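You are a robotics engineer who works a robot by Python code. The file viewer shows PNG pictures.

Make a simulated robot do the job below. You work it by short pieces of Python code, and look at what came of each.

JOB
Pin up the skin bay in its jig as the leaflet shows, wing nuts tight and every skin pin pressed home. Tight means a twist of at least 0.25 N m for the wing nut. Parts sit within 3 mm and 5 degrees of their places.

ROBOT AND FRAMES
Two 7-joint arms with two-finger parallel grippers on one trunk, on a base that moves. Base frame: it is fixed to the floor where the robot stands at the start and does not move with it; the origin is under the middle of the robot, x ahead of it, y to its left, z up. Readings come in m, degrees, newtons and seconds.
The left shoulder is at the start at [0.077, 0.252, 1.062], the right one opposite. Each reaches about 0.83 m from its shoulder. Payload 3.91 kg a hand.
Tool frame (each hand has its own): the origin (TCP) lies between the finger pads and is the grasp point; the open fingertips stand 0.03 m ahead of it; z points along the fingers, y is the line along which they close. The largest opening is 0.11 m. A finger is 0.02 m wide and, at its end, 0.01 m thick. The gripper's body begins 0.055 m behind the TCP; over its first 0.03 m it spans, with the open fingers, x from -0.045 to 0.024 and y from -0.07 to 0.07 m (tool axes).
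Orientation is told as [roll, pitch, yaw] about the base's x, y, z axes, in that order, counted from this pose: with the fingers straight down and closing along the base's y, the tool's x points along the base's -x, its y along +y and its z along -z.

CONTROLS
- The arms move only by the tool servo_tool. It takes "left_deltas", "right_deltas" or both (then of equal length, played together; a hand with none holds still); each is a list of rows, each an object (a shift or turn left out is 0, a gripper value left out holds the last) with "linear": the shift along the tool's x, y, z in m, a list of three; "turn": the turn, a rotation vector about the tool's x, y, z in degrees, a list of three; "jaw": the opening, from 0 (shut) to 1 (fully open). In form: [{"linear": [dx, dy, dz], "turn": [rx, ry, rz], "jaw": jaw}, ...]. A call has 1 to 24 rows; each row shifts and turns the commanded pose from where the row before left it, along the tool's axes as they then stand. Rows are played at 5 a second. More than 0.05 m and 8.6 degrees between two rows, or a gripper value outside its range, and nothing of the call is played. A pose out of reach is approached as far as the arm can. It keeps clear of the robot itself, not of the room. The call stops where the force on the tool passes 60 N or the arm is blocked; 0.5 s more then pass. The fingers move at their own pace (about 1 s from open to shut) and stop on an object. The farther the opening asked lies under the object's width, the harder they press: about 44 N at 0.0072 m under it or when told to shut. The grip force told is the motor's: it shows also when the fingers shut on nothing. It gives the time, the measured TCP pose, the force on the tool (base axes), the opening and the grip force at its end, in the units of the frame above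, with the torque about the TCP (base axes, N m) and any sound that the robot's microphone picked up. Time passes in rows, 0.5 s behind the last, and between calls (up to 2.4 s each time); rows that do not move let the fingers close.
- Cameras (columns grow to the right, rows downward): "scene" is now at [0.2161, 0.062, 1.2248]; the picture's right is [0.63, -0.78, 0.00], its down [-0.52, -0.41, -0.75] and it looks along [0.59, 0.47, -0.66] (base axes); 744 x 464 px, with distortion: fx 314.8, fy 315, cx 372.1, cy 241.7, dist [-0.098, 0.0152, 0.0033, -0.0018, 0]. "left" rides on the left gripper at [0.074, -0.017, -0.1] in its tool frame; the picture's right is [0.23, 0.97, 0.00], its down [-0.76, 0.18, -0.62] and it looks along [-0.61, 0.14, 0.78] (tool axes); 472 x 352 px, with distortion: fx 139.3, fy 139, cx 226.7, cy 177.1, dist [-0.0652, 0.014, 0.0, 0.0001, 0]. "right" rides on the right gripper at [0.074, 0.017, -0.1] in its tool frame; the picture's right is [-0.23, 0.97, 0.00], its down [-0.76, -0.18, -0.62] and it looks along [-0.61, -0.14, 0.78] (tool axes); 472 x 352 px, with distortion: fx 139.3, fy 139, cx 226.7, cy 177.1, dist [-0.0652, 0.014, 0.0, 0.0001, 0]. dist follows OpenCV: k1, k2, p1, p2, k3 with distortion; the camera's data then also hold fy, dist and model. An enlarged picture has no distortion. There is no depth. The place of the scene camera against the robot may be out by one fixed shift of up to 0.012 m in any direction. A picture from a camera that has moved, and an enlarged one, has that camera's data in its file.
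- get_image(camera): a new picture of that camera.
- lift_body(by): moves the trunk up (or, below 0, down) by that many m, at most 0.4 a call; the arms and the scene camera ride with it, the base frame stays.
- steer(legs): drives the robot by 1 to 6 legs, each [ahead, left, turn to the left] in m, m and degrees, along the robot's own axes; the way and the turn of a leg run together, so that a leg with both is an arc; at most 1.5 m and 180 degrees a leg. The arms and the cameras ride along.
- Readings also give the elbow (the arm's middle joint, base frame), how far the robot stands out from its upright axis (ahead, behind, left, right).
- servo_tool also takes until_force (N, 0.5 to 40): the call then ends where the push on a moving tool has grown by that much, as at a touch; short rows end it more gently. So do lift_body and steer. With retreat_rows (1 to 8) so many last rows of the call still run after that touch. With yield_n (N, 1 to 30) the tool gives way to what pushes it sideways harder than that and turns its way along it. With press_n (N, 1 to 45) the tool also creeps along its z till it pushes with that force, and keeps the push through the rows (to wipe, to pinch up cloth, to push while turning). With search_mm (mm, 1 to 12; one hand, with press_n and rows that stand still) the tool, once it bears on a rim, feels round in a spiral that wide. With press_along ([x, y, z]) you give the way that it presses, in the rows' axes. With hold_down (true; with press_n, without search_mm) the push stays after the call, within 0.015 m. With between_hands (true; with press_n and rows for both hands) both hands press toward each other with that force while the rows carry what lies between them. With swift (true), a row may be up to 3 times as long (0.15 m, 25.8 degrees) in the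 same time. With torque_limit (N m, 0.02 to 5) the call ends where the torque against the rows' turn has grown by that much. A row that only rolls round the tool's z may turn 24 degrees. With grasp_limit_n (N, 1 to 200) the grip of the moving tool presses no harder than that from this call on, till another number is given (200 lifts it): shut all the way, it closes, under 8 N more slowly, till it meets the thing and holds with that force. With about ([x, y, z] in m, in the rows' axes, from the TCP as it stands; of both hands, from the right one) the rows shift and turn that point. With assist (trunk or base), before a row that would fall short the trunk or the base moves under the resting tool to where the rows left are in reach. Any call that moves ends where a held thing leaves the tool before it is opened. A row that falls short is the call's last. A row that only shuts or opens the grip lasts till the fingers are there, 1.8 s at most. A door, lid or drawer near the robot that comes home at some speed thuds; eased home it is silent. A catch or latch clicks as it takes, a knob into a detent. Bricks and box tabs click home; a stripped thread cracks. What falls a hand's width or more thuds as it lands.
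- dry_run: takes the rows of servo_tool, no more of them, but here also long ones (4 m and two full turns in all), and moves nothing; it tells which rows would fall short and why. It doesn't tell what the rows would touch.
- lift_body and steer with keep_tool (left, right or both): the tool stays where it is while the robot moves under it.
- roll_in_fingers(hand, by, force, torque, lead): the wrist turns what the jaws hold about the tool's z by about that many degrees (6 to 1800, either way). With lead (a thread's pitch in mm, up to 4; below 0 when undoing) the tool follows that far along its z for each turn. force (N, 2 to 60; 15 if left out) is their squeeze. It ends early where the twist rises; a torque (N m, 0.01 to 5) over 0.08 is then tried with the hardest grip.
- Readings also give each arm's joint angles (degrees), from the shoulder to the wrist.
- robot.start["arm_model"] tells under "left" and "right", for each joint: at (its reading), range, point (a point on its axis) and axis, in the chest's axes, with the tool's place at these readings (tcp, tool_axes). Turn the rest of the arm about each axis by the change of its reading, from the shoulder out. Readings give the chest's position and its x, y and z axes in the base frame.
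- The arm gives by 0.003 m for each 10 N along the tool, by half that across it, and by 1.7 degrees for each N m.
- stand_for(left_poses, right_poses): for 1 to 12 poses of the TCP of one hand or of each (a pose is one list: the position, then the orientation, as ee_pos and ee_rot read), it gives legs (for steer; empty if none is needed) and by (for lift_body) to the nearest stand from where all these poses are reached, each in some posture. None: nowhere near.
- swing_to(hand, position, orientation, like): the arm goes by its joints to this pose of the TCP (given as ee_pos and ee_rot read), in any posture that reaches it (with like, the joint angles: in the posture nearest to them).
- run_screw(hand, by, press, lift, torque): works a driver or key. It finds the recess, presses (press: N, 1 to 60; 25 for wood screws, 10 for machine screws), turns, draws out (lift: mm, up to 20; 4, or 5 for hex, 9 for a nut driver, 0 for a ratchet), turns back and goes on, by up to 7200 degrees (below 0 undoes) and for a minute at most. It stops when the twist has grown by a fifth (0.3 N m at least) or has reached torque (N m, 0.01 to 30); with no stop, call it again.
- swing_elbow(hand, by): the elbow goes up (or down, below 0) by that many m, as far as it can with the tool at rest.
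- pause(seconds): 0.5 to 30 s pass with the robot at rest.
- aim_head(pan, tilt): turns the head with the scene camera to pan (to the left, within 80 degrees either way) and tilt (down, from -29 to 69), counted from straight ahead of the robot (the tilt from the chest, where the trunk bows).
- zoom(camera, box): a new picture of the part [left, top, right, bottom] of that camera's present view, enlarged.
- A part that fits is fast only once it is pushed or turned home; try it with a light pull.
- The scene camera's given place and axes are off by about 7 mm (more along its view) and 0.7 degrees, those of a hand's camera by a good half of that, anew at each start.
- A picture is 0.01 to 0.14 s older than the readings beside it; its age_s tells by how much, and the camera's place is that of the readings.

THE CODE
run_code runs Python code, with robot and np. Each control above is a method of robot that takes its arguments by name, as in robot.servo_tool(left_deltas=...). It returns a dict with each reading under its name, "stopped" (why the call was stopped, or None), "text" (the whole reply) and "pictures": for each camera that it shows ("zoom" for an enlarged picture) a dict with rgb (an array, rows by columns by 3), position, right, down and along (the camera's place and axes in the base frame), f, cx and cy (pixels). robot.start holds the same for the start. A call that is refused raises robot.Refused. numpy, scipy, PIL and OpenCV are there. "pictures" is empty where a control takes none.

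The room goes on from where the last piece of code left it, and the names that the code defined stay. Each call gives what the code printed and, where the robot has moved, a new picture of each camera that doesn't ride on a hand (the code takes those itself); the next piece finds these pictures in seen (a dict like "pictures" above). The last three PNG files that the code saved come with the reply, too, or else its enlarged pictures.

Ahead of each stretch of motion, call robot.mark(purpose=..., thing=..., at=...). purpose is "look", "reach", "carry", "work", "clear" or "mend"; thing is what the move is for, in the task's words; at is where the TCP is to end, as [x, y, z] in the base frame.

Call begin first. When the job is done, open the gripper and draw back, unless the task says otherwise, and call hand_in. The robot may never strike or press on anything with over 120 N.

Request:
begin()

```text
The code runs in /workdir/runs/start0.
time_s: 0.0
left_ee_pos: [0.5165, 0.2736, 1.0026]
left_ee_rot: [0.0, -0.1, 0.0]
left_ft_force: [-0.3, 0.6, -0.7]
left_moment: [-0.02, -0.01, -0.01]
left_finger_gap: 0.11
left_grasp_force: 0.0
left_joint angles: [118.7, 46.7, -62.3, 99.8, 91.9, -115.2, 52.9]
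left_elbow: [0.3257, 0.4741, 1.0595]
right_ee_pos: [0.3294, -0.1583, 1.0333]
right_ee_rot: [0.0, 0.1, 0.0]
right_ft_force: [-0.2, 0.0, 1.5]
right_moment: [0.01, -0.03, 0.03]
right_finger_gap: 0.1101
right_grasp_force: 0.0
right_joint angles: [122.8, 36.4, -54.8, 132.2, -64.1, 115.2, -78.2]
right_elbow: [0.3563, -0.4306, 1.0844]
trunk travel left (down, up): [-0.325, 0.189]
robot x, y, heading: [0.0004, -0.0015, -0.0]
stands out: [0.568, 0.311, 0.554, 0.506]
chest position: [0.0599, 0.0003, 1.073]
chest axes: [[0.8457, 0.0, -0.5337], [0.0, 1.0, 0.0], [0.5337, 0.0, 0.8457]]
head pan, tilt: [38.7, 41.4]
at 0 s; pictures: scene
```

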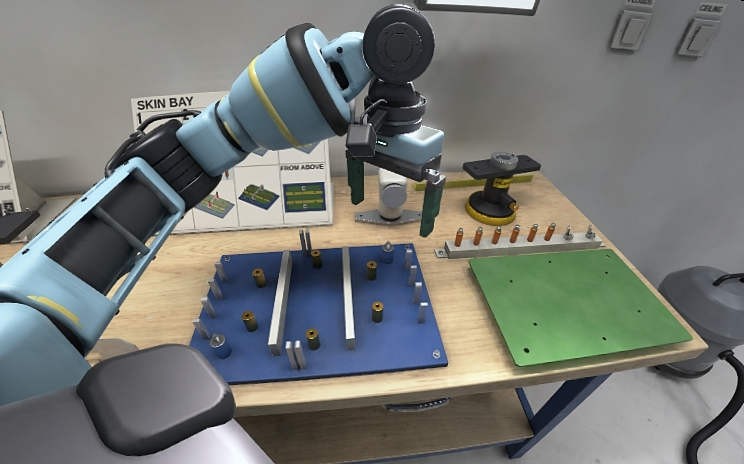

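```python
import numpy as np, cv2
from PIL import Image
print(robot.start.keys())
for k,v in robot.start.items():
    if k not in ('pictures','text'): print(k, v)
for c,p in robot.start['pictures'].items():
    print(c, {k:v for k,v in p.items() if k!='rgb'})
for c in ['left','right']:
    r=robot.get_image(camera=c)
    p=r['pictures'][c]
    print(c, {k:v for k,v in p.items() if k!='rgb'})
    Image.fromarray(p['rgb']).resize((944,704),Image.LANCZOS).save(f'{c}0.png')
```

```text
dict_keys(['stopped', 'text', 'time_s', 'left_ee_pos', 'left_ee_rot', 'left_ft_force', 'left_moment', 'left_finger_gap', 'left_grasp_force', 'left_joint angles', 'left_elbow', 'right_ee_pos', 'right_ee_rot', 'right_ft_force', 'right_moment', 'right_finger_gap', 'right_grasp_force', 'right_joint angles', 'right_elbow', 'trunk travel left (down, up)', 'robot x, y, heading', 'stands out', 'chest position', 'chest axes', 'head pan, tilt', 'pictures', 'arm_model'])
stopped None
time_s 0.0
left_ee_pos [0.5165, 0.2736, 1.0026]
left_ee_rot [0.0, -0.1, 0.0]
left_ft_force [-0.3, 0.6, -0.7]
left_moment [-0.02, -0.01, -0.01]
left_finger_gap 0.11
left_grasp_force 0.0
left_joint angles [118.7, 46.7, -62.3, 99.8, 91.9, -115.2, 52.9]
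left_elbow [0.3257, 0.4741, 1.0595]
right_ee_pos [0.3294, -0.1583, 1.0333]
right_ee_rot [0.0, 0.1, 0.0]
right_ft_force [-0.2, 0.0, 1.5]
right_moment [0.01, -0.03, 0.03]
right_finger_gap 0.1101
right_grasp_force 0.0
right_joint angles [122.8, 36.4, -54.8, 132.2, -64.1, 115.2, -78.2]
right_elbow [0.3563, -0.4306, 1.0844]
trunk travel left (down, up) [-0.325, 0.189]
robot x, y, heading [0.0004, -0.0015, -0.0]
stands out [0.568, 0.311, 0.554, 0.506]
chest position [0.0599, 0.0003, 1.073]
chest axes [[0.8457, 0.0, -0.5337], [0.0, 1.0, 0.0], [0.5337, 0.0, 0.8457]]
head pan, tilt [38.7, 41.4]
arm_model {'left': {'at': [118.7, 46.7, -62.3, 99.77, 91.93, -115.17, 52.95], 'range': [[-66.0, 170.0], [-23.0, 147.0], [-147.0, 147.0], [2.0, 144.0], [-164.0, 164.0], [-115.0, 115.0], [-172.0, 172.0]], 'point': [[0.02, 0.182, 0.0], [0.02, 0.252, 0.0], [0.0801, 0.3247, 0.0329], [0.2305, 0.476, 0.1311], [0.2731, 0.4234, 0.2085], [0.3221, 0.2726, 0.3445], [0.3515, 0.2726, 0.298]], 'axis': [[0.0, -1.0, 0.0], [-0.4803, 0.0, 0.8771], [-0.6016, -0.7278, -0.3294], [0.7219, -0.3188, -0.6141], [-0.2349, 0.7219, -0.6509], [-0.6748, -0.6031, -0.4254], [-0.5333, 0.0001, 0.8459]], 'slides': [False, False, False, False, False, False, False], 'tcp': [0.4235, 0.2726, 0.1838], 'tool_axes': [[-0.8459, -0.0007, -0.5333], [-0.0006, 1.0, -0.0004], [0.5333, -0.0001, -0.8459]]}, 'right': {'at': [122.8, 36.4, -54.82, 132.21, -64.09, 115.16, -78.17], 'range': [[-66.0, 170.0], [-23.0, 147.0], [-147.0, 147.0], [2.0, 144.0], [-164.0, 164.0], [-115.0, 115.0], [-172.0, 172.0]], 'point': [[0.02, -0.182, 0.0], [0.02, -0.252, 0.0], [0.0875, -0.3113, 0.0435], [0.248, -0.4298, 0.1675], [0.2273, -0.3426, 0.2178], [0.1471, -0.1575, 0.2722], [0.1765, -0.1575, 0.2257]], 'axis': [[0.0, -1.0, 0.0], [0.5417, 0.0, -0.8406], [0.6766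, -0.5935, 0.436], [-0.7302, -0.4637, 0.5019], [-0.3837, 0.886, 0.2603], [-0.8276, -0.2048, -0.5226], [0.534, -0.0002, -0.8455]], 'slides': [False, False, False, False, False, False, False], 'tcp': [0.2486, -0.1576, 0.1116], 'tool_axes': [[-0.8455, 0.0002, -0.534], [0.0003, 1.0, -0.0001], [0.534, -0.0002, -0.8455]]}}
scene {'position': array([0.2161, 0.062 , 1.2248]), 'right': array([ 0.6256, -0.7801,  0.    ]), 'down': array([-0.5154, -0.4133, -0.7507]), 'along': array([ 0.5856,  0.4696, -0.6607]), 'f': 314.8, 'cx': 372.1, 'cy': 241.7, 'fy': 315.0, 'dist': array([-0.098 ,  0.0152,  0.0033, -0.0018,  0.    ]), 'model': 'radial', 'age_s': 0.033}
right {'position': array([ 0.2568, -0.1411,  1.1345]), 'right': array([2.264e-01, 9.740e-01, 8.000e-04]), 'down': array([ 0.7619, -0.1776,  0.6228]), 'along': array([ 0.6068, -0.1404, -0.7824]), 'f': 139.3, 'cx': 226.7, 'cy': 177.1, 'fy': 139.0, 'dist': array([-0.0652,  0.014 ,  0.    ,  0.0001,  0.    ]), 'model': 'radial', 'age_s': 0.043}
left {'position': array([0.4415, 0.2553, 1.1023]), 'right': array([-2.272e-01,  9.739e-01,  9.000e-04]), 'down': array([0.762 , 0.1771, 0.6229]), 'along': array([ 0.6064,  0.1422, -0.7823]), 'f': 139.3, 'cx': 226.7, 'cy': 177.1, 'fy': 139.0, 'dist': array([-0.0652,  0.014 ,  0.    ,  0.0001,  0.    ]), 'model': 'radial', 'age_s': 0.043}
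left {'position': array([0.4415, 0.2553, 1.1023]), 'right': array([-2.272e-01,  9.739e-01,  9.000e-04]), 'down': array([0.762 , 0.1771, 0.6229]), 'along': array([ 0.6064,  0.1422, -0.7823]), 'f': 139.3, 'cx': 226.7, 'cy': 177.1, 'fy': 139.0, 'dist': array([-0.0652,  0.014 ,  0.    ,  0.0001,  0.    ]), 'model': 'radial', 'age_s': 0.043}
right {'position': array([ 0.2568, -0.1411,  1.1345]), 'right': array([2.264e-01, 9.740e-01, 8.000e-04]), 'down': array([ 0.7619, -0.1776,  0.6228]), 'along': array([ 0.6068, -0.1404, -0.7824]), 'f': 139.3, 'cx': 226.7, 'cy': 177.1, 'fy': 139.0, 'dist': array([-0.0652,  0.014 ,  0.    ,  0.0001,  0.    ]), 'model': 'radial', 'age_s': 0.043}
at 0 s; pictures: left0.png, right0.png
```

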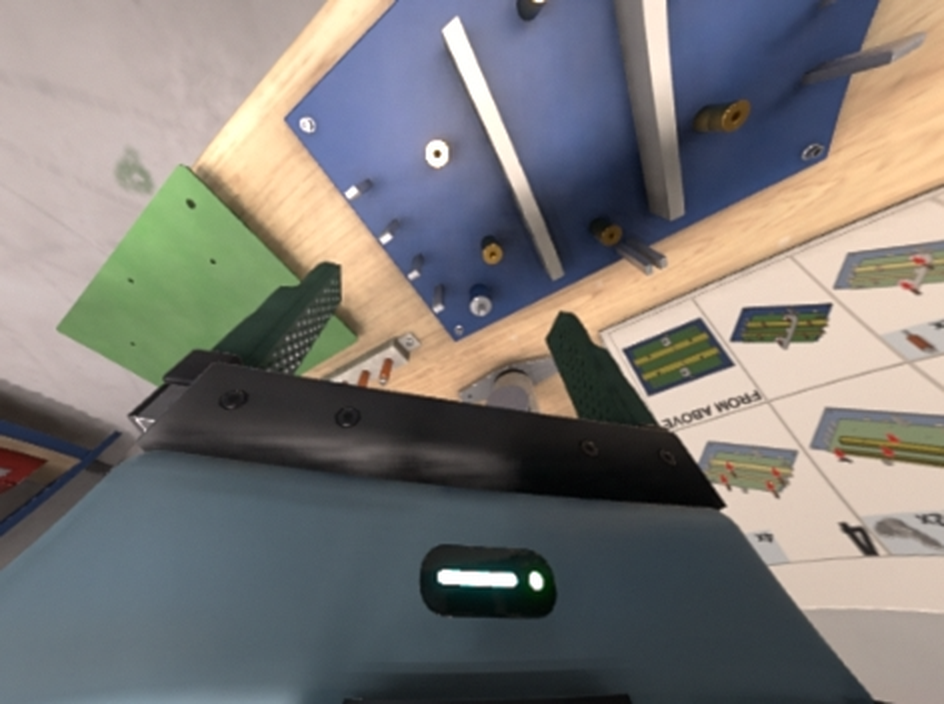

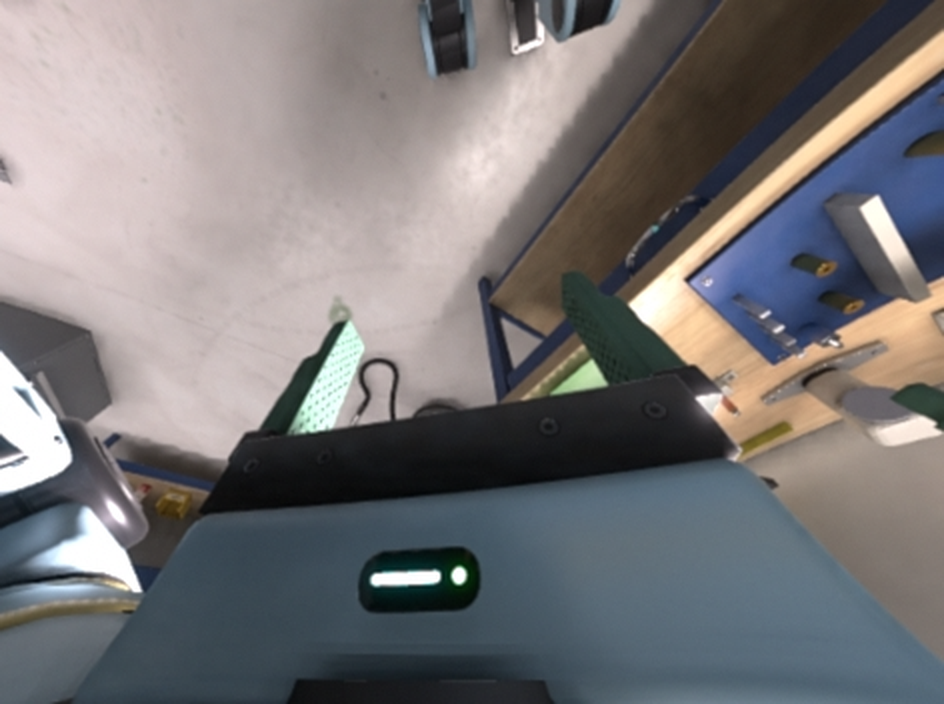

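```python
def Z(cam, box, name, rot=False):
    r=robot.zoom(camera=cam, box=list(box))
    p=r['pictures']['zoom']
    im=Image.fromarray(p['rgb'])
    if rot: im=im.rotate(180)
    im.save(name)
    return p
p=Z('left',[290,80,472,300],'a.png',True); print(p['rgb'].shape, {k:v for k,v in p.items() if k!='rgb'})
p=Z('scene',[120,80,350,240],'b.png'); print(p['rgb'].shape)
p=Z('scene',[180,210,460,400],'c.png')
```

```text
(351, 472, 3) {'position': array([0.4415, 0.2553, 1.1023]), 'right': array([-2.272e-01,  9.739e-01,  9.000e-04]), 'down': array([0.762 , 0.1771, 0.6229]), 'along': array([ 0.6064,  0.1422, -0.7823]), 'f': 205.1, 'cx': 87.4, 'cy': 154.6, 'age_s': 0.043}
(462, 744, 3)
at 0 s; pictures: a.png, b.png, c.png
```

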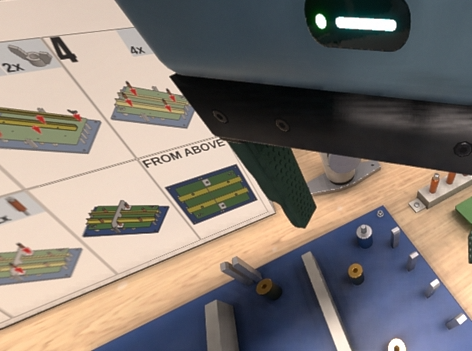

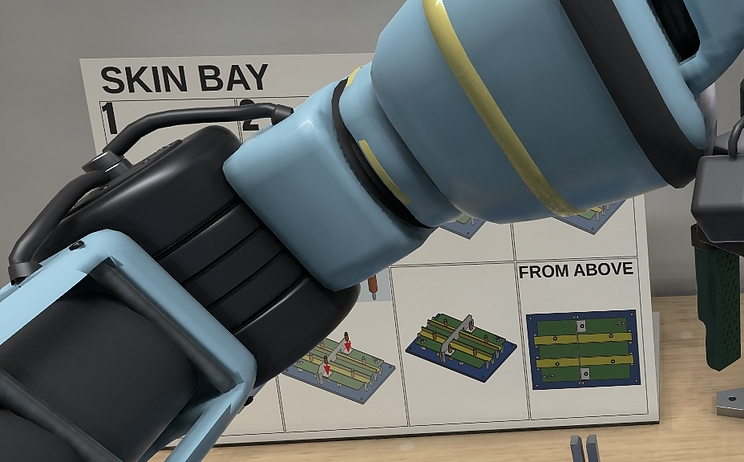

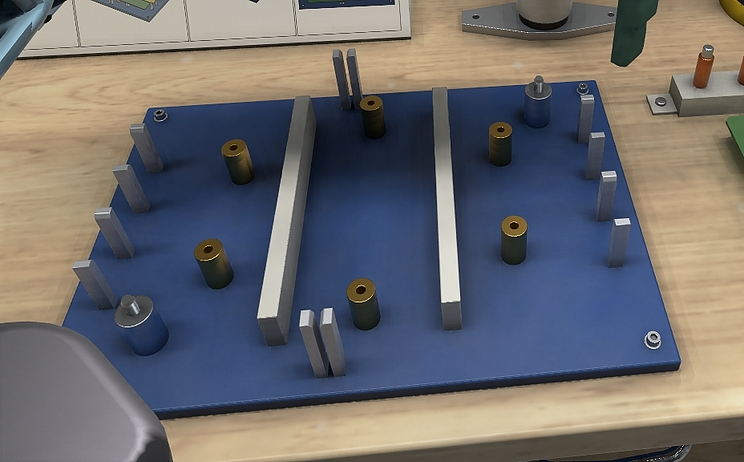

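```python
p=Z('scene',[420,205,620,275],'a.png')
p=Z('scene',[450,220,720,390],'b.png')
p=Z('scene',[0,180,260,380],'c.png')
```

```text
at 0 s; pictures: a.png, b.png, c.png
```

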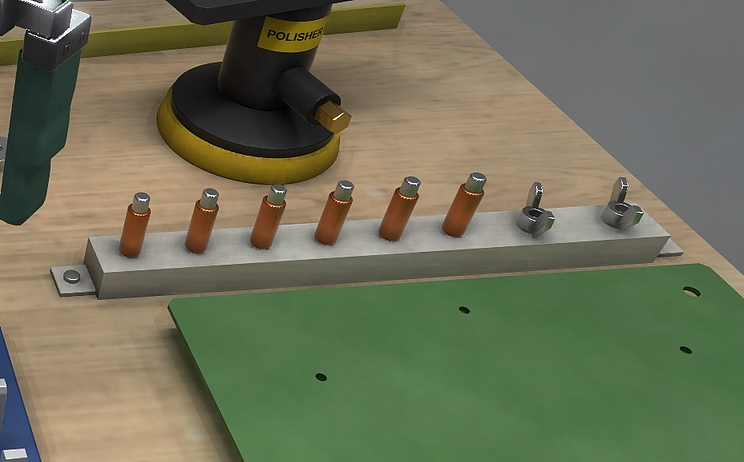

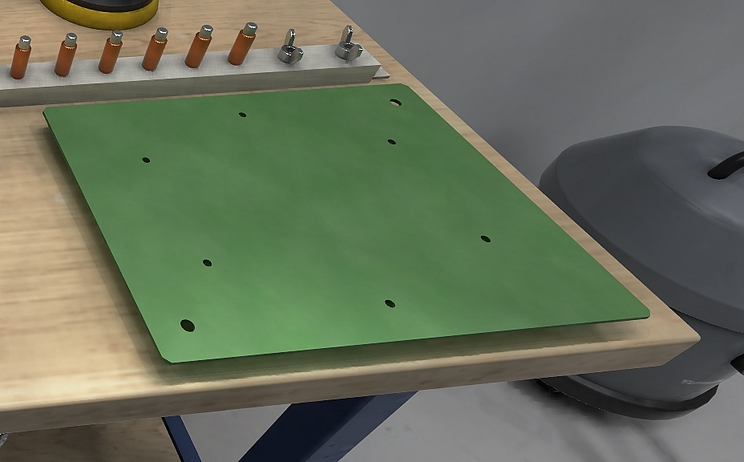

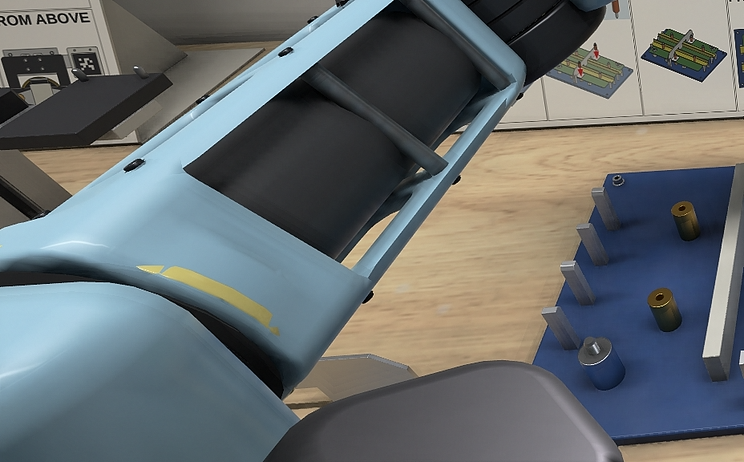

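```python
from scipy.spatial.transform import Rotation as Rot
def cam_R(p):
    R=np.array([p['right'],p['down'],p['along']],float).T
    U,_,Vt=np.linalg.svd(R); return U@Vt
def KD(p):
    K=np.array([[p['f'],0,p['cx']],[0,p.get('fy',p['f']),p['cy']],[0,0,1]],float)
    D=np.array(p.get('dist',np.zeros(5)),float)
    return K,D
def ray(p,uv):
    K,D=KD(p)
    n=cv2.undistortPointsIter(np.array([[uv]],float),K,D,None,None,(cv2.TERM_CRITERIA_COUNT|cv2.TERM_CRITERIA_EPS,100,1e-10))[0,0]
    d=cam_R(p)@np.array([n[0],n[1],1.]); return np.array(p['position'],float), d/np.linalg.norm(d)
def onz(p,uv,z):
    o,d=ray(p,uv); return o+d*(z-o[2])/d[2]
def proj(p,X):
    K,D=KD(p); X=np.atleast_2d(np.array(X,float))
    Xc=(X-p['position'])@cam_R(p)
    uv,_=cv2.projectPoints(Xc,np.zeros(3),np.zeros(3),K,D); return uv[:,0,:].squeeze()
def tri(obs):
    A=np.zeros((3,3));b=np.zeros(3);rs=[]
    for p,uv in obs:
        o,d=ray(p,uv); M=np.eye(3)-np.outer(d,d);A+=M;b+=M@o;rs.append((o,M))
    X=np.linalg.solve(A,b); return X,[round(float(np.linalg.norm(M@(X-o)))*1000,1) for o,M in rs]
np.set_printoptions(precision=4,suppress=True,linewidth=150)
S0=robot.start['pictures']['scene']; L0=robot.start['pictures']['left']; R0=robot.start['pictures']['right']
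for n,a,b in [('scr FR',(437,354),(153.5,62.5)),('scr BR',(409.5,248),(229.5,165)),('scr BL',(226,258),(406,76)),('bush RF',(378,305),(218.5,76.5)),('bush RB',(372,264),(246,126.5)),('bush B',(317,253),(304.5,117.5)),('bush LB',(258,271),(368,57))]:
    print(n,tri([(S0,a),(L0,b)]))
```

```text
scr FR (array([0.4561, 0.132 , 0.8048]), [1.1, 1.1])
scr BR (array([0.6595, 0.3142, 0.7629]), [0.8, 0.8])
scr BL (array([0.3728, 0.556 , 0.8111]), [7.2, 7.2])
bush RF (array([0.4536, 0.2432, 0.832 ]), [1.9, 1.9])
bush RB (array([0.5249, 0.3128, 0.8212]), [2.3, 2.3])
bush B (array([0.4797, 0.4112, 0.8274]), [6.2, 6.2])
bush LB (array([0.377 , 0.4452, 0.8436]), [6.8, 6.8])
at 0 s; pictures: none, as the robot has not moved
```

```python
print(tri([(S0,(437,354)),(L0,(153.5,62.5)),(R0,(354,141.5))]))
print(tri([(S0,(378,305)),(L0,(218.5,76.5)),(R0,(413,134.5))]))
print(tri([(S0,(372,264)),(L0,(246,126.5)),(R0,(427,153))]))
z=0.795
for n,uv in [('edgeL',(240,406)),('edgeM',(500,381)),('edgeR',(706,344)),('backR',(541,172)),('jigFR',(447,364)),('jigBR',(413,243)),('jigBL',(221,254)),('leafR',(333,226)),('leafL',(175,234)),('frame',(110,345)),('skinFL',(516,366)),('skinFR',(692,339)),('skinBL',(469,259)),('skinBR',(612,248))]:
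    print(n,onz(S0,uv,z))
a=onz(S0,(240,406),z);b=onz(S0,(706,344),z);print(np.degrees(np.arctan2(*(a-b)[[1,0]]))-90)
```

```text
(array([0.4553, 0.1346, 0.8183]), [7.7, 2.3, 6.7])
(array([0.4519, 0.2421, 0.8446]), [6.2, 3.0, 4.6])
(array([0.5155, 0.3059, 0.8439]), [8.0, 4.0, 4.8])
edgeL [0.2299 0.2981 0.795 ]
edgeM [0.4791 0.0415 0.795 ]
edgeR [ 0.7478 -0.2247  0.795 ]
backR [1.1457 0.1765 0.795 ]
jigFR [0.4559 0.1145 0.795 ]
jigBR [0.6467 0.2992 0.795 ]
jigBL [0.3775 0.5824 0.795 ]
leafR [0.5841 0.4671 0.795 ]
leafL [0.3459 0.7243 0.795 ]
frame [0.1439 0.5383 0.795 ]
skinFL [0.5151 0.0313 0.795 ]
skinFR [ 0.7437 -0.203   0.795 ]
skinBL [0.6764 0.1869 0.795 ]
skinBR [ 0.9066 -0.0477  0.795 ]
44.725013458017486
at 0 s; pictures: none, as the robot has not moved
```

```python
robot.mark(purpose="look", thing="parts on the left of the bench", at=[0.5165,0.2736,1.0026])
r=robot.aim_head(pan=78,tilt=38)
print(r['text'])
```

```text
time_s: 1.5
left_ee_pos: [0.5165, 0.2736, 1.0026]
left_ee_rot: [0.0, -0.1, 0.0]
left_ft_force: [-0.8, -0.3, 1.0]
left_moment: [-0.03, 0.0, 0.0]
left_finger_gap: 0.11
left_grasp_force: 0.0
left_joint angles: [118.7, 46.7, -62.3, 99.8, 91.9, -115.2, 52.9]
left_elbow: [0.3257, 0.4741, 1.0595]
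right_ee_pos: [0.3294, -0.1583, 1.0333]
right_ee_rot: [0.0, 0.1, 0.0]
right_ft_force: [0.7, -0.8, 0.4]
right_moment: [0.01, -0.02, -0.04]
right_finger_gap: 0.1101
right_grasp_force: 0.1
right_joint angles: [122.8, 36.4, -54.8, 132.2, -64.1, 115.2, -78.2]
right_elbow: [0.3563, -0.4306, 1.0844]
trunk travel left (down, up): [-0.325, 0.189]
robot x, y, heading: [0.0004, -0.0015, -0.0]
stands out: [0.568, 0.311, 0.554, 0.506]
chest position: [0.0599, 0.0003, 1.073]
chest axes: [[0.8457, 0.0, -0.5336], [0.0, 1.0, 0.0], [0.5336, 0.0, 0.8457]]
head pan, tilt: [77.9, 38.0]
at 1 s; pictures: scene
```

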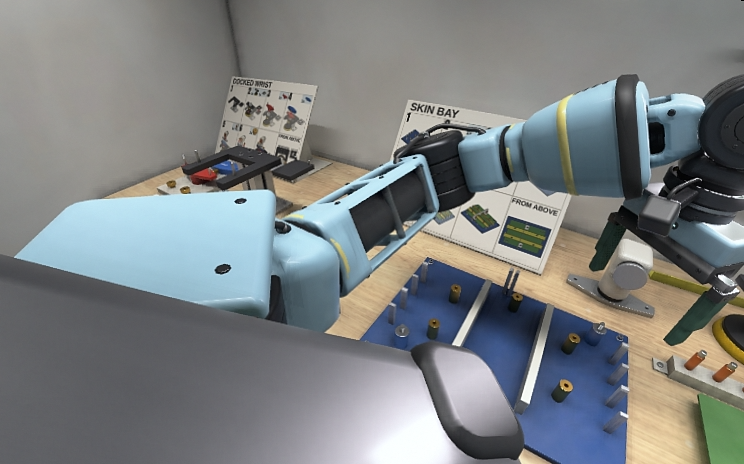

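```python
robot.mark(purpose="reach", thing="stand square to the jig", at=[0.174,0.557,1.003])
r=robot.steer(legs=[[0,0,44.8]])
print(r['text'])
r=robot.aim_head(pan=0,tilt=45)
print(r['text'])
```

```text
time_s: 4.0
left_ee_pos: [0.1755, 0.558, 1.0032]
left_ee_rot: [0.0, -0.1, 44.7]
left_ft_force: [-0.2, -0.7, -0.2]
left_moment: [0.01, 0.03, 0.02]
left_finger_gap: 0.11
left_grasp_force: 0.0
left_joint angles: [118.7, 46.7, -62.3, 99.8, 91.9, -115.2, 52.9]
left_elbow: [-0.1043, 0.5677, 1.0594]
right_ee_pos: [0.3448, 0.1199, 1.0353]
right_ee_rot: [0.0, 0.0, 44.7]
right_ft_force: [0.4, -1.6, -0.5]
right_moment: [0.01, 0.02, 0.0]
right_finger_gap: 0.1101
right_grasp_force: 0.0
right_joint angles: [122.8, 36.4, -54.8, 132.2, -64.1, 115.2, -78.2]
right_elbow: [0.5558, -0.0526, 1.0832]
trunk travel left (down, up): [-0.325, 0.189]
robot x, y, heading: [-0.0001, 0.0054, 44.8]
stands out: [0.568, 0.311, 0.554, 0.506]
chest position: [0.0416, 0.0421, 1.0731]
chest axes: [[0.6011, 0.5949, -0.5337], [-0.7033, 0.7108, 0.0001], [0.3794, 0.3753, 0.8457]]
head pan, tilt: [77.9, 38.0]
time_s: 5.9
left_ee_pos: [0.1752, 0.5582, 1.0032]
left_ee_rot: [0.0, -0.1, 44.8]
left_ft_force: [0.8, -0.2, 0.8]
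left_moment: [-0.02, -0.02, 0.04]
left_finger_gap: 0.11
left_grasp_force: 0.1
left_joint angles: [118.7, 46.7, -62.3, 99.8, 91.9, -115.2, 52.9]
left_elbow: [-0.1043, 0.5677, 1.0594]
right_ee_pos: [0.3447, 0.1201, 1.0353]
right_ee_rot: [0.0, 0.0, 44.7]
right_ft_force: [0.1, -0.1, 0.1]
right_moment: [0.05, -0.02, 0.0]
right_finger_gap: 0.1101
right_grasp_force: 0.2
right_joint angles: [122.8, 36.4, -54.8, 132.2, -64.1, 115.2, -78.2]
right_elbow: [0.5558, -0.0526, 1.0832]
trunk travel left (down, up): [-0.325, 0.189]
robot x, y, heading: [-0.0001, 0.0054, 44.8]
stands out: [0.568, 0.311, 0.554, 0.506]
chest position: [0.0415, 0.0422, 1.0731]
chest axes: [[0.6009, 0.5951, -0.5337], [-0.7037, 0.7105, 0.0], [0.3792, 0.3755, 0.8457]]
head pan, tilt: [0.1, 45.0]
at 6 s; pictures: scene
```

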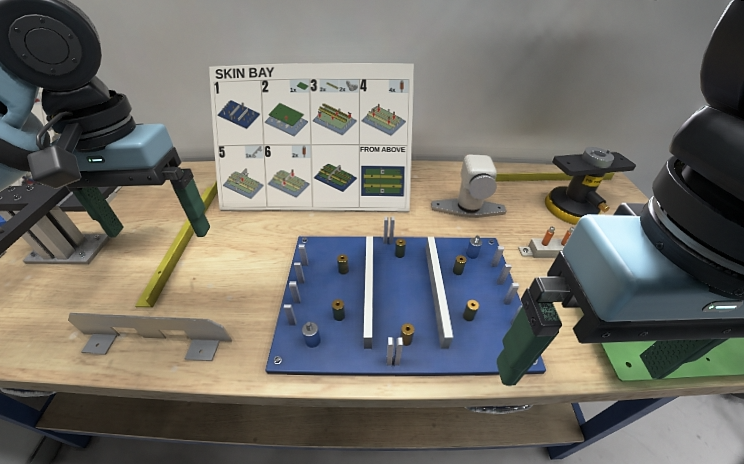

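```python
S1=seen['scene']
print({k:v for k,v in S1.items() if k!='rgb'})
p=Z('scene',[200,58,420,215],'a.png')
p=Z('scene',[210,76,314,146],'b.png')
p=Z('scene',[308,76,412,146],'c.png')
```

```text
{'position': array([0.1663, 0.165 , 1.2186]), 'right': array([ 0.7051, -0.7091,  0.    ]), 'down': array([-0.501 , -0.4982, -0.7076]), 'along': array([ 0.5018,  0.499 , -0.7066]), 'f': 314.8, 'cx': 372.1, 'cy': 241.7, 'fy': 315.0, 'dist': array([-0.098 ,  0.0152,  0.0033, -0.0018,  0.    ]), 'model': 'radial', 'age_s': 0.041}
at 6 s; pictures: a.png, b.png, c.png
```

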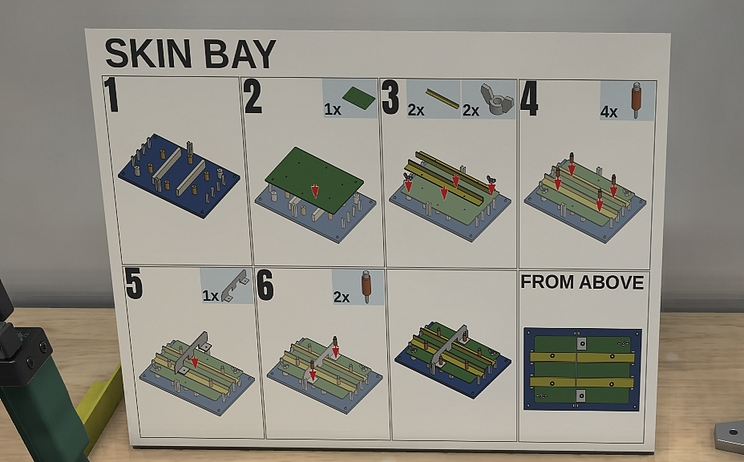

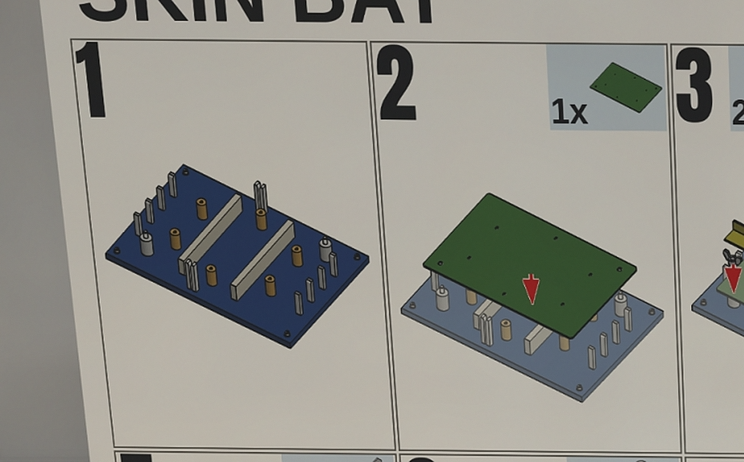

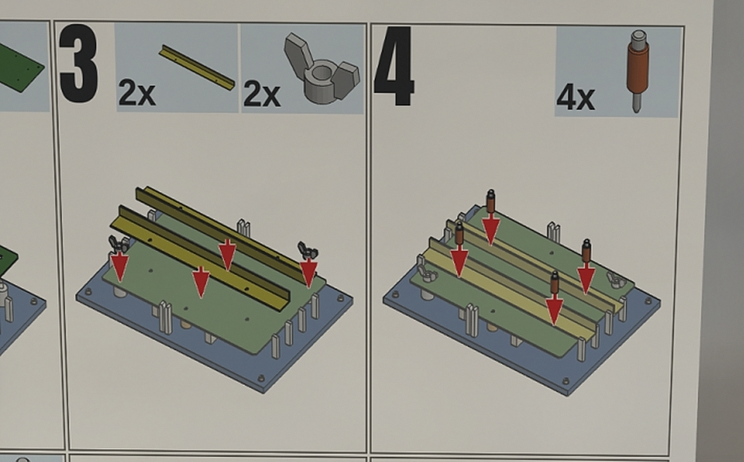

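```python
p=Z('scene',[214,142,318,210],'a.png')
p=Z('scene',[308,142,412,210],'b.png')
p=Z('scene',[50,170,270,380],'c.png')
```

```text
at 6 s; pictures: a.png, b.png, c.png
```

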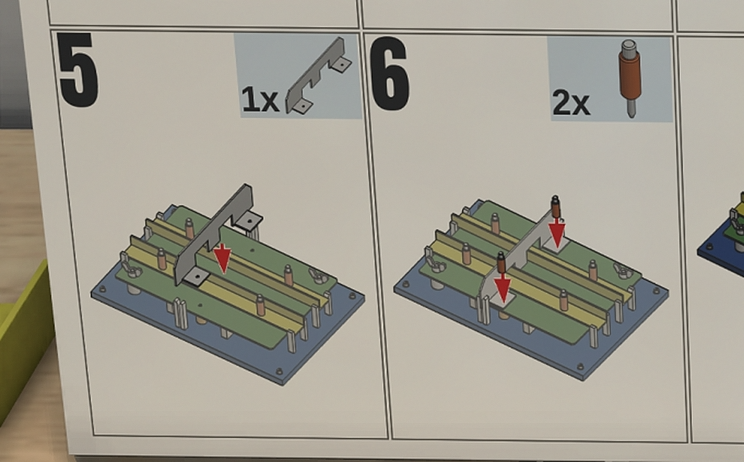

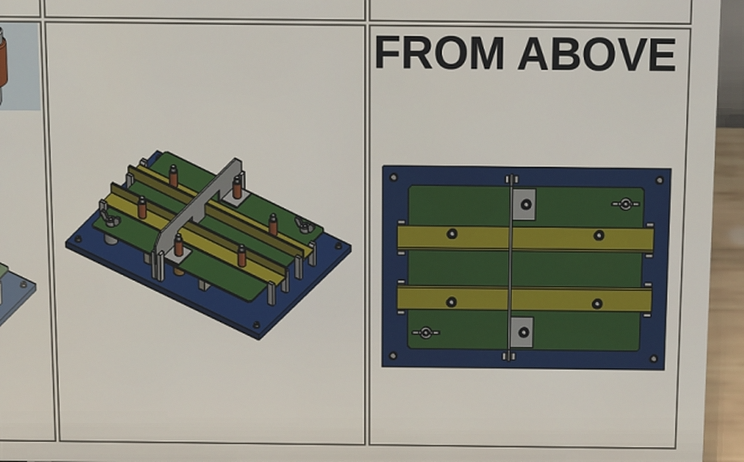

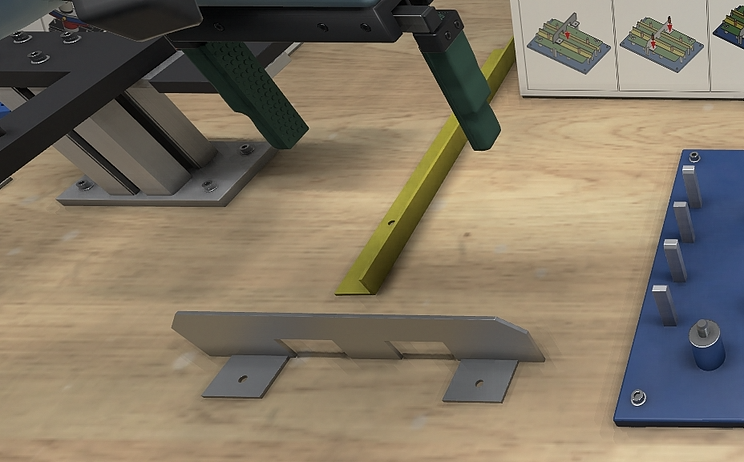

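```python
def Zb(cam, box, name, s=1.6, rot=False):
    r=robot.zoom(camera=cam, box=list(box))
    p=r['pictures']['zoom']
    im=Image.fromarray(p['rgb'])
    if s!=1: im=im.resize((int(im.width*s),int(im.height*s)),Image.LANCZOS)
    if rot: im=im.rotate(180)
    im.save(name)
    return p
p=Zb('scene',[356,162,410,200],'a.png')
p=Zb('scene',[308,98,362,138],'b.png')
p=Zb('scene',[308,158,362,196],'c.png')
```

```text
at 6 s; pictures: a.png, b.png, c.png
```

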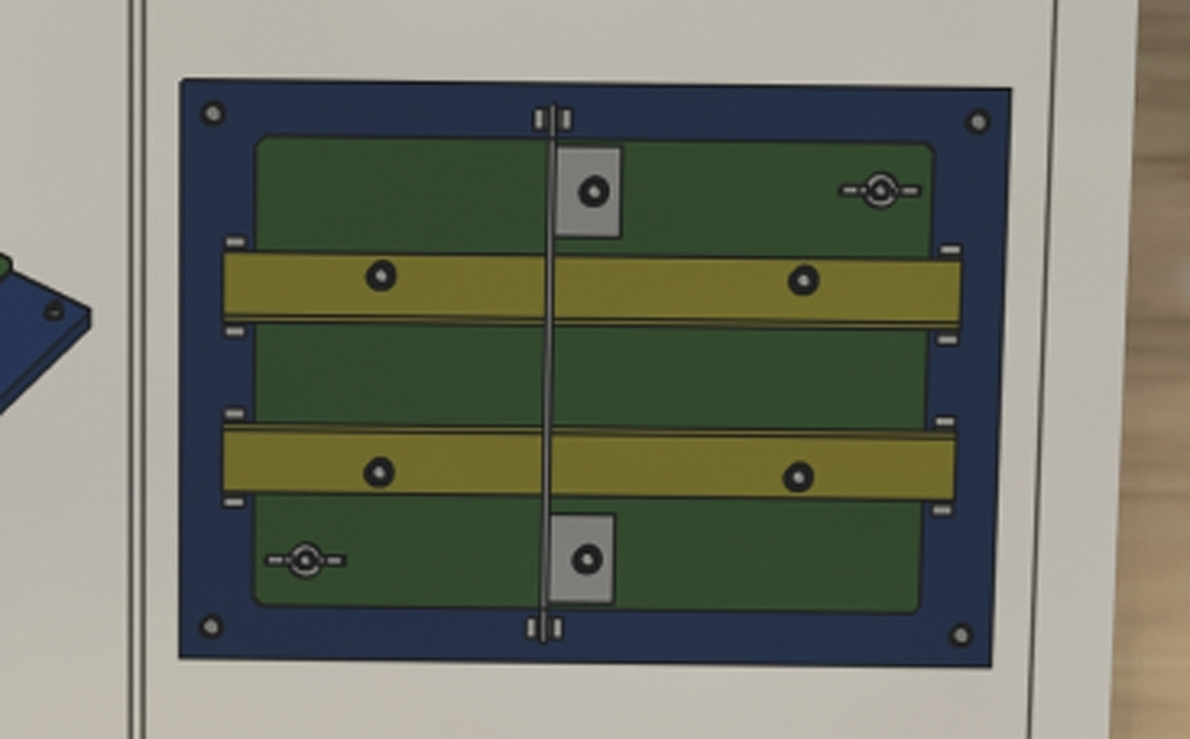

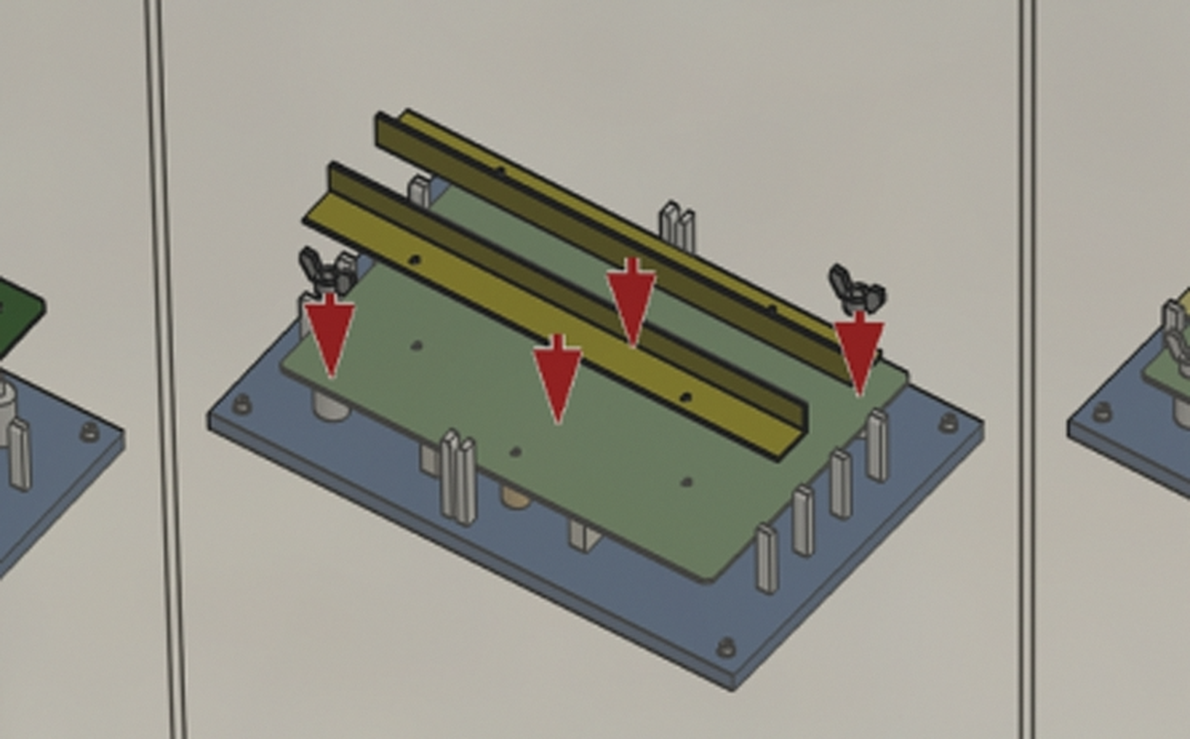

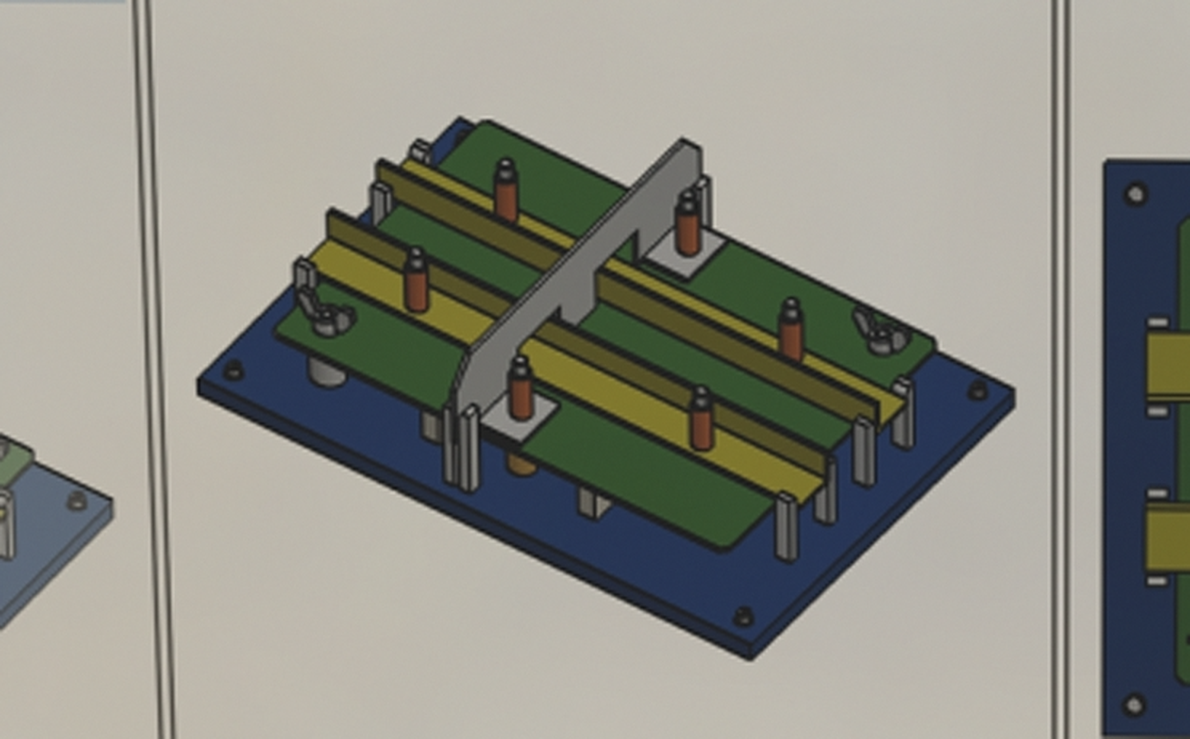

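```python
TH=np.radians(44.8)
RB=Rot.from_euler('z',TH).as_matrix()   # bench -> base
def toB(X): return np.array(X,float)@RB
def toW(X): return np.array(X,float)@RB.T
def camB(p):
    q=dict(p)
    for k in ('position','right','down','along'): q[k]=toB(p[k])
    return q
def G(cam,name=None,s=2):
    r=robot.get_image(camera=cam); p=camB(r['pictures'][cam]); p['cam']=cam
    if name:
        im=Image.fromarray(p['rgb']); im.resize((int(im.width*s),int(im.height*s)),Image.LANCZOS).save(name)
    return p
L1=G('left','a.png'); R1=G('right','b.png'); S1=G('scene')
print(L1['position'],R1['position'],S1['position'])
print(r.keys()); print(robot.get_image(camera='left').keys())
p=Zb('scene',[255,205,555,392],'c.png')
```

```text
[0.4425 0.2545 1.1024] [ 0.2567 -0.1422  1.1353] [ 0.2343 -0.0001  1.2186]
dict_keys(['stopped', 'text', 'time_s', 'left_ee_pos', 'left_ee_rot', 'left_ft_force', 'left_moment', 'left_finger_gap', 'left_grasp_force', 'left_joint angles', 'left_elbow', 'right_ee_pos', 'right_ee_rot', 'right_ft_force', 'right_moment', 'right_finger_gap', 'right_grasp_force', 'right_joint angles', 'right_elbow', 'trunk travel left (down, up)', 'robot x, y, heading', 'stands out', 'chest position', 'chest axes', 'head pan, tilt', 'pictures'])
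dict_keys(['stopped', 'text', 'taken', 'pictures'])
at 6 s; pictures: a.png, b.png, c.png
```

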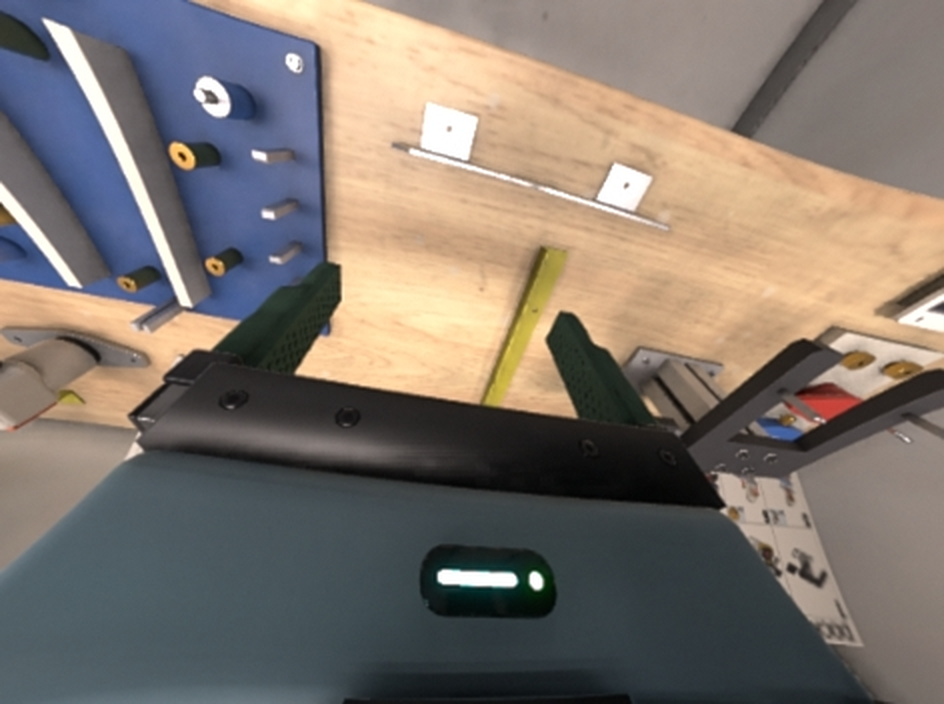

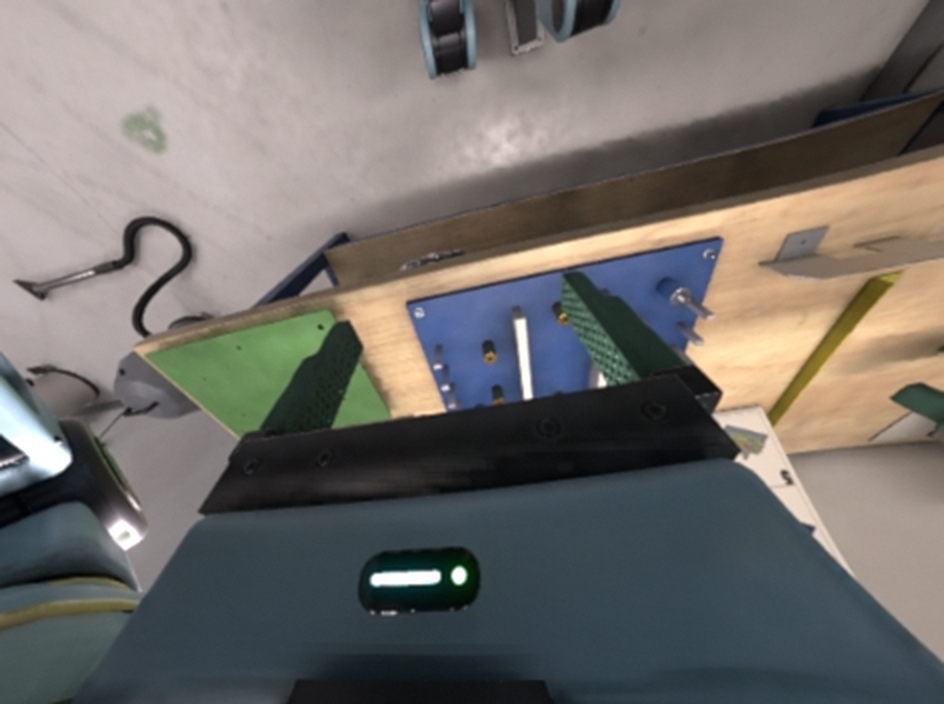

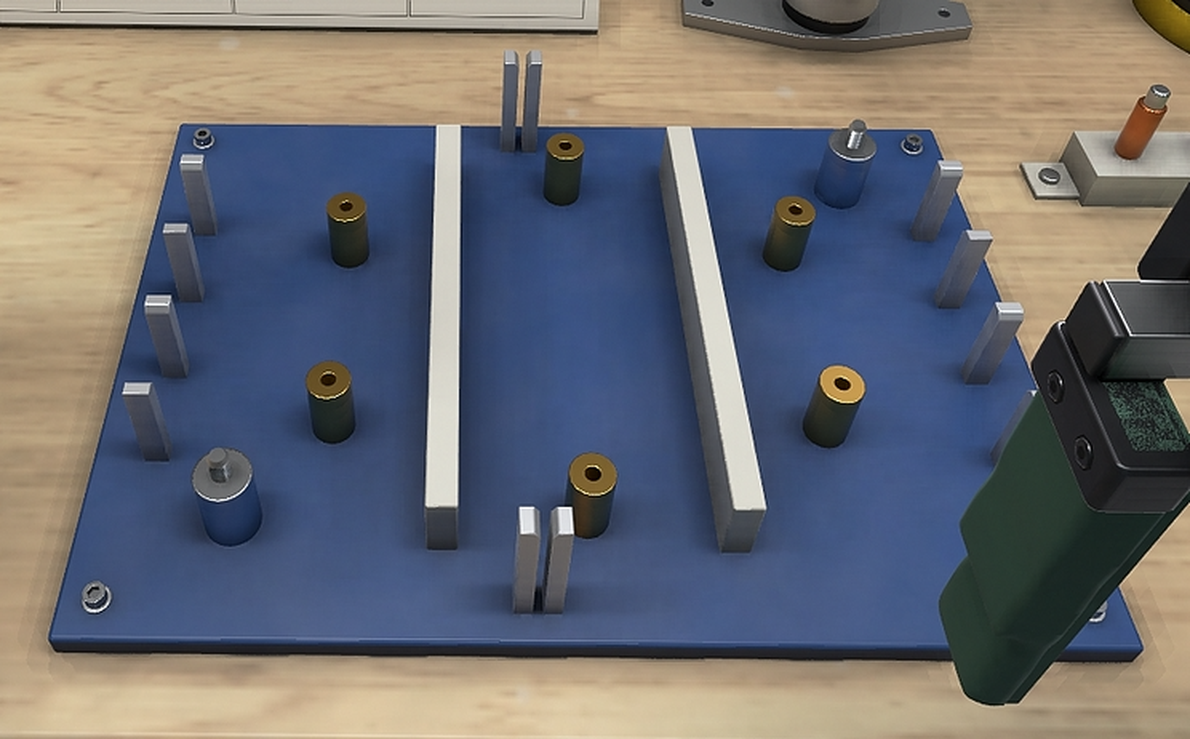

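```python
from PIL import ImageDraw
def zoomat(cam,X,base=None,mag=6):
    base=base or G(cam)
    u,v=proj(base,X); H,W=base['rgb'].shape[:2]
    w,h=W/mag,H/mag
    l=min(max(u-w/2,0),W-w); t=min(max(v-h/2,0),H-h)
    r=robot.zoom(camera=cam,box=[int(l),int(t),int(l+w),int(t+h)])
    p=camB(r['pictures']['zoom']); p['cam']=cam
    return p
MONT={}
def tiles(items,name,T=300,cols=4,mag=6):
    # items: list of (cam,label,X,halfsize_m)
    rows=(len(items)+cols-1)//cols
    M=Image.new('RGB',(cols*T,rows*T)); d=ImageDraw.Draw(M); info=[]; bases={}
    for i,(cam,lab,X,hs) in enumerate(items):
        if cam not in bases: bases[cam]=G(cam)
        p=zoomat(cam,X,bases[cam],mag); u,v=proj(p,X)
        dep=(np.array(X)-p['position'])@p['along']; hp=hs*p['f']/dep
        s=T/(2*hp)
        A=np.array([[s,0,T/2-s*u],[0,s,T/2-s*v]])
        im=cv2.warpAffine(p['rgb'],A,(T,T),flags=cv2.INTER_CUBIC)
        x0,y0=(i%cols)*T,(i//cols)*T
        M.paste(Image.fromarray(im),(x0,y0)); d.text((x0+3,y0+3),f'{cam[0]}:{lab}',fill=(255,0,255)); d.rectangle([x0,y0,x0+T-1,y0+T-1],outline=(0,0,0))
        q=dict(p); q['f']=p['f']*s; q['fy']=q['f']; q['cx']=s*p['cx']+A[0,2]+x0; q['cy']=s*p['cy']+A[1,2]+y0; q['lab']=lab; q['full']=p['rgb']
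        info.append(q)
    M.save(name); arr=np.array(M)
    for q in info: q['rgb']=arr
    MONT[name]=(info,T,cols)
    return info
print(tri([(S1,(338,303.5)),(L1,(91,77.5))]))
print(tri([(S1,(342.5,258.5)),(L1,(108,132))]))
print(tri([(S1,(278,360)),(L1,(147,31.5)),(R1,(354,127.5))]))
print(tri([(S1,(471.5,304)),(R1,(245,178))]))
print(tri([(S1,(204,352)),(L1,(224.5,64.5)),(R1,(401.5,121))]))
```

```text
(array([0.4925, 0.0473, 0.8407]), [3.8, 3.8])
(array([0.5843, 0.0474, 0.8367]), [4.8, 4.8])
(array([0.4208, 0.1271, 0.8157]), [5.6, 0.7, 5.5])
(array([ 0.4941, -0.1463,  0.8392]), [5.7, 5.7])
(array([0.4353, 0.2464, 0.8028]), [7.7, 2.8, 6.4])
at 6 s; pictures: none, as the robot has not moved
```

```python
pz=p  # last zoom (scene 255,205,555,392), shown at 1.6x
pz=camB(pz)
def U(u,v,s=1.6): return ((u+0.5)/s-0.5,(v+0.5)/s-0.5)
zb=0.839
LM={}
for n,uv,z in [('bLF',(328,380),zb),('bLB',(346,206),zb),('bRF',(842,384),zb),('bRB',(795,209),zb),('bF',(592,474),zb),('bB',(565,146),zb),
               ('sL',(217,456),zb+0.012),('sR',(858,124),zb+0.012),('cFL',(95,593),0.816),('cBL',(202,135),0.816),('cBR',(913,141),0.816),('cFR',(1098,608),0.816),
               ('pL1',(137,387),0.853),('pL2',(158,299),0.853),('pL3',(175,227),0.853),('pL4',(192,158),0.853),('pR2',(1009,306),0.853),('pR3',(979,233),0.853),('pR4',(951,164),0.853),
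               ('qF1',(528,515),0.865),('qF2',(562,515),0.865),('qB1',(511,55),0.865),('qB2',(534,55),0.865)]:
    LM[n]=onz(pz,U(*uv),z); print(n,LM[n])
iS=tiles([('scene',n,LM[n],0.016) for n in ['bLF','bLB','bRF','bRB','bF','bB','sL','sR','cFL','cBL','cBR','cFR']],'a.png')
```

```text
bLF [0.4883 0.0492 0.839 ]
bLB [0.577  0.0484 0.839 ]
bRF [ 0.4866 -0.1451  0.839 ]
bRB [ 0.5754 -0.1452  0.839 ]
bF [ 0.4489 -0.0477  0.839 ]
bB [ 0.6137 -0.0485  0.839 ]
sL [0.449  0.0839 0.851 ]
sR [ 0.6157 -0.1791  0.851 ]
cFL [0.4158 0.1267 0.816 ]
cBL [0.6441 0.1245 0.816 ]
cBR [ 0.6402 -0.2199  0.816 ]
cFR [ 0.4107 -0.2216  0.816 ]
pL1 [0.4758 0.1165 0.853 ]
pL2 [0.5159 0.1161 0.853 ]
pL3 [0.5527 0.1158 0.853 ]
pL4 [0.5922 0.1152 0.853 ]
pR2 [ 0.5127 -0.2122  0.853 ]
pR3 [ 0.5497 -0.2122  0.853 ]
pR4 [ 0.5888 -0.2123  0.853 ]
qF1 [ 0.4196 -0.0226  0.865 ]
qF2 [ 0.4196 -0.0336  0.865 ]
qB1 [ 0.6466 -0.0242  0.865 ]
qB2 [ 0.6466 -0.0348  0.865 ]
at 6 s; pictures: a.png
```

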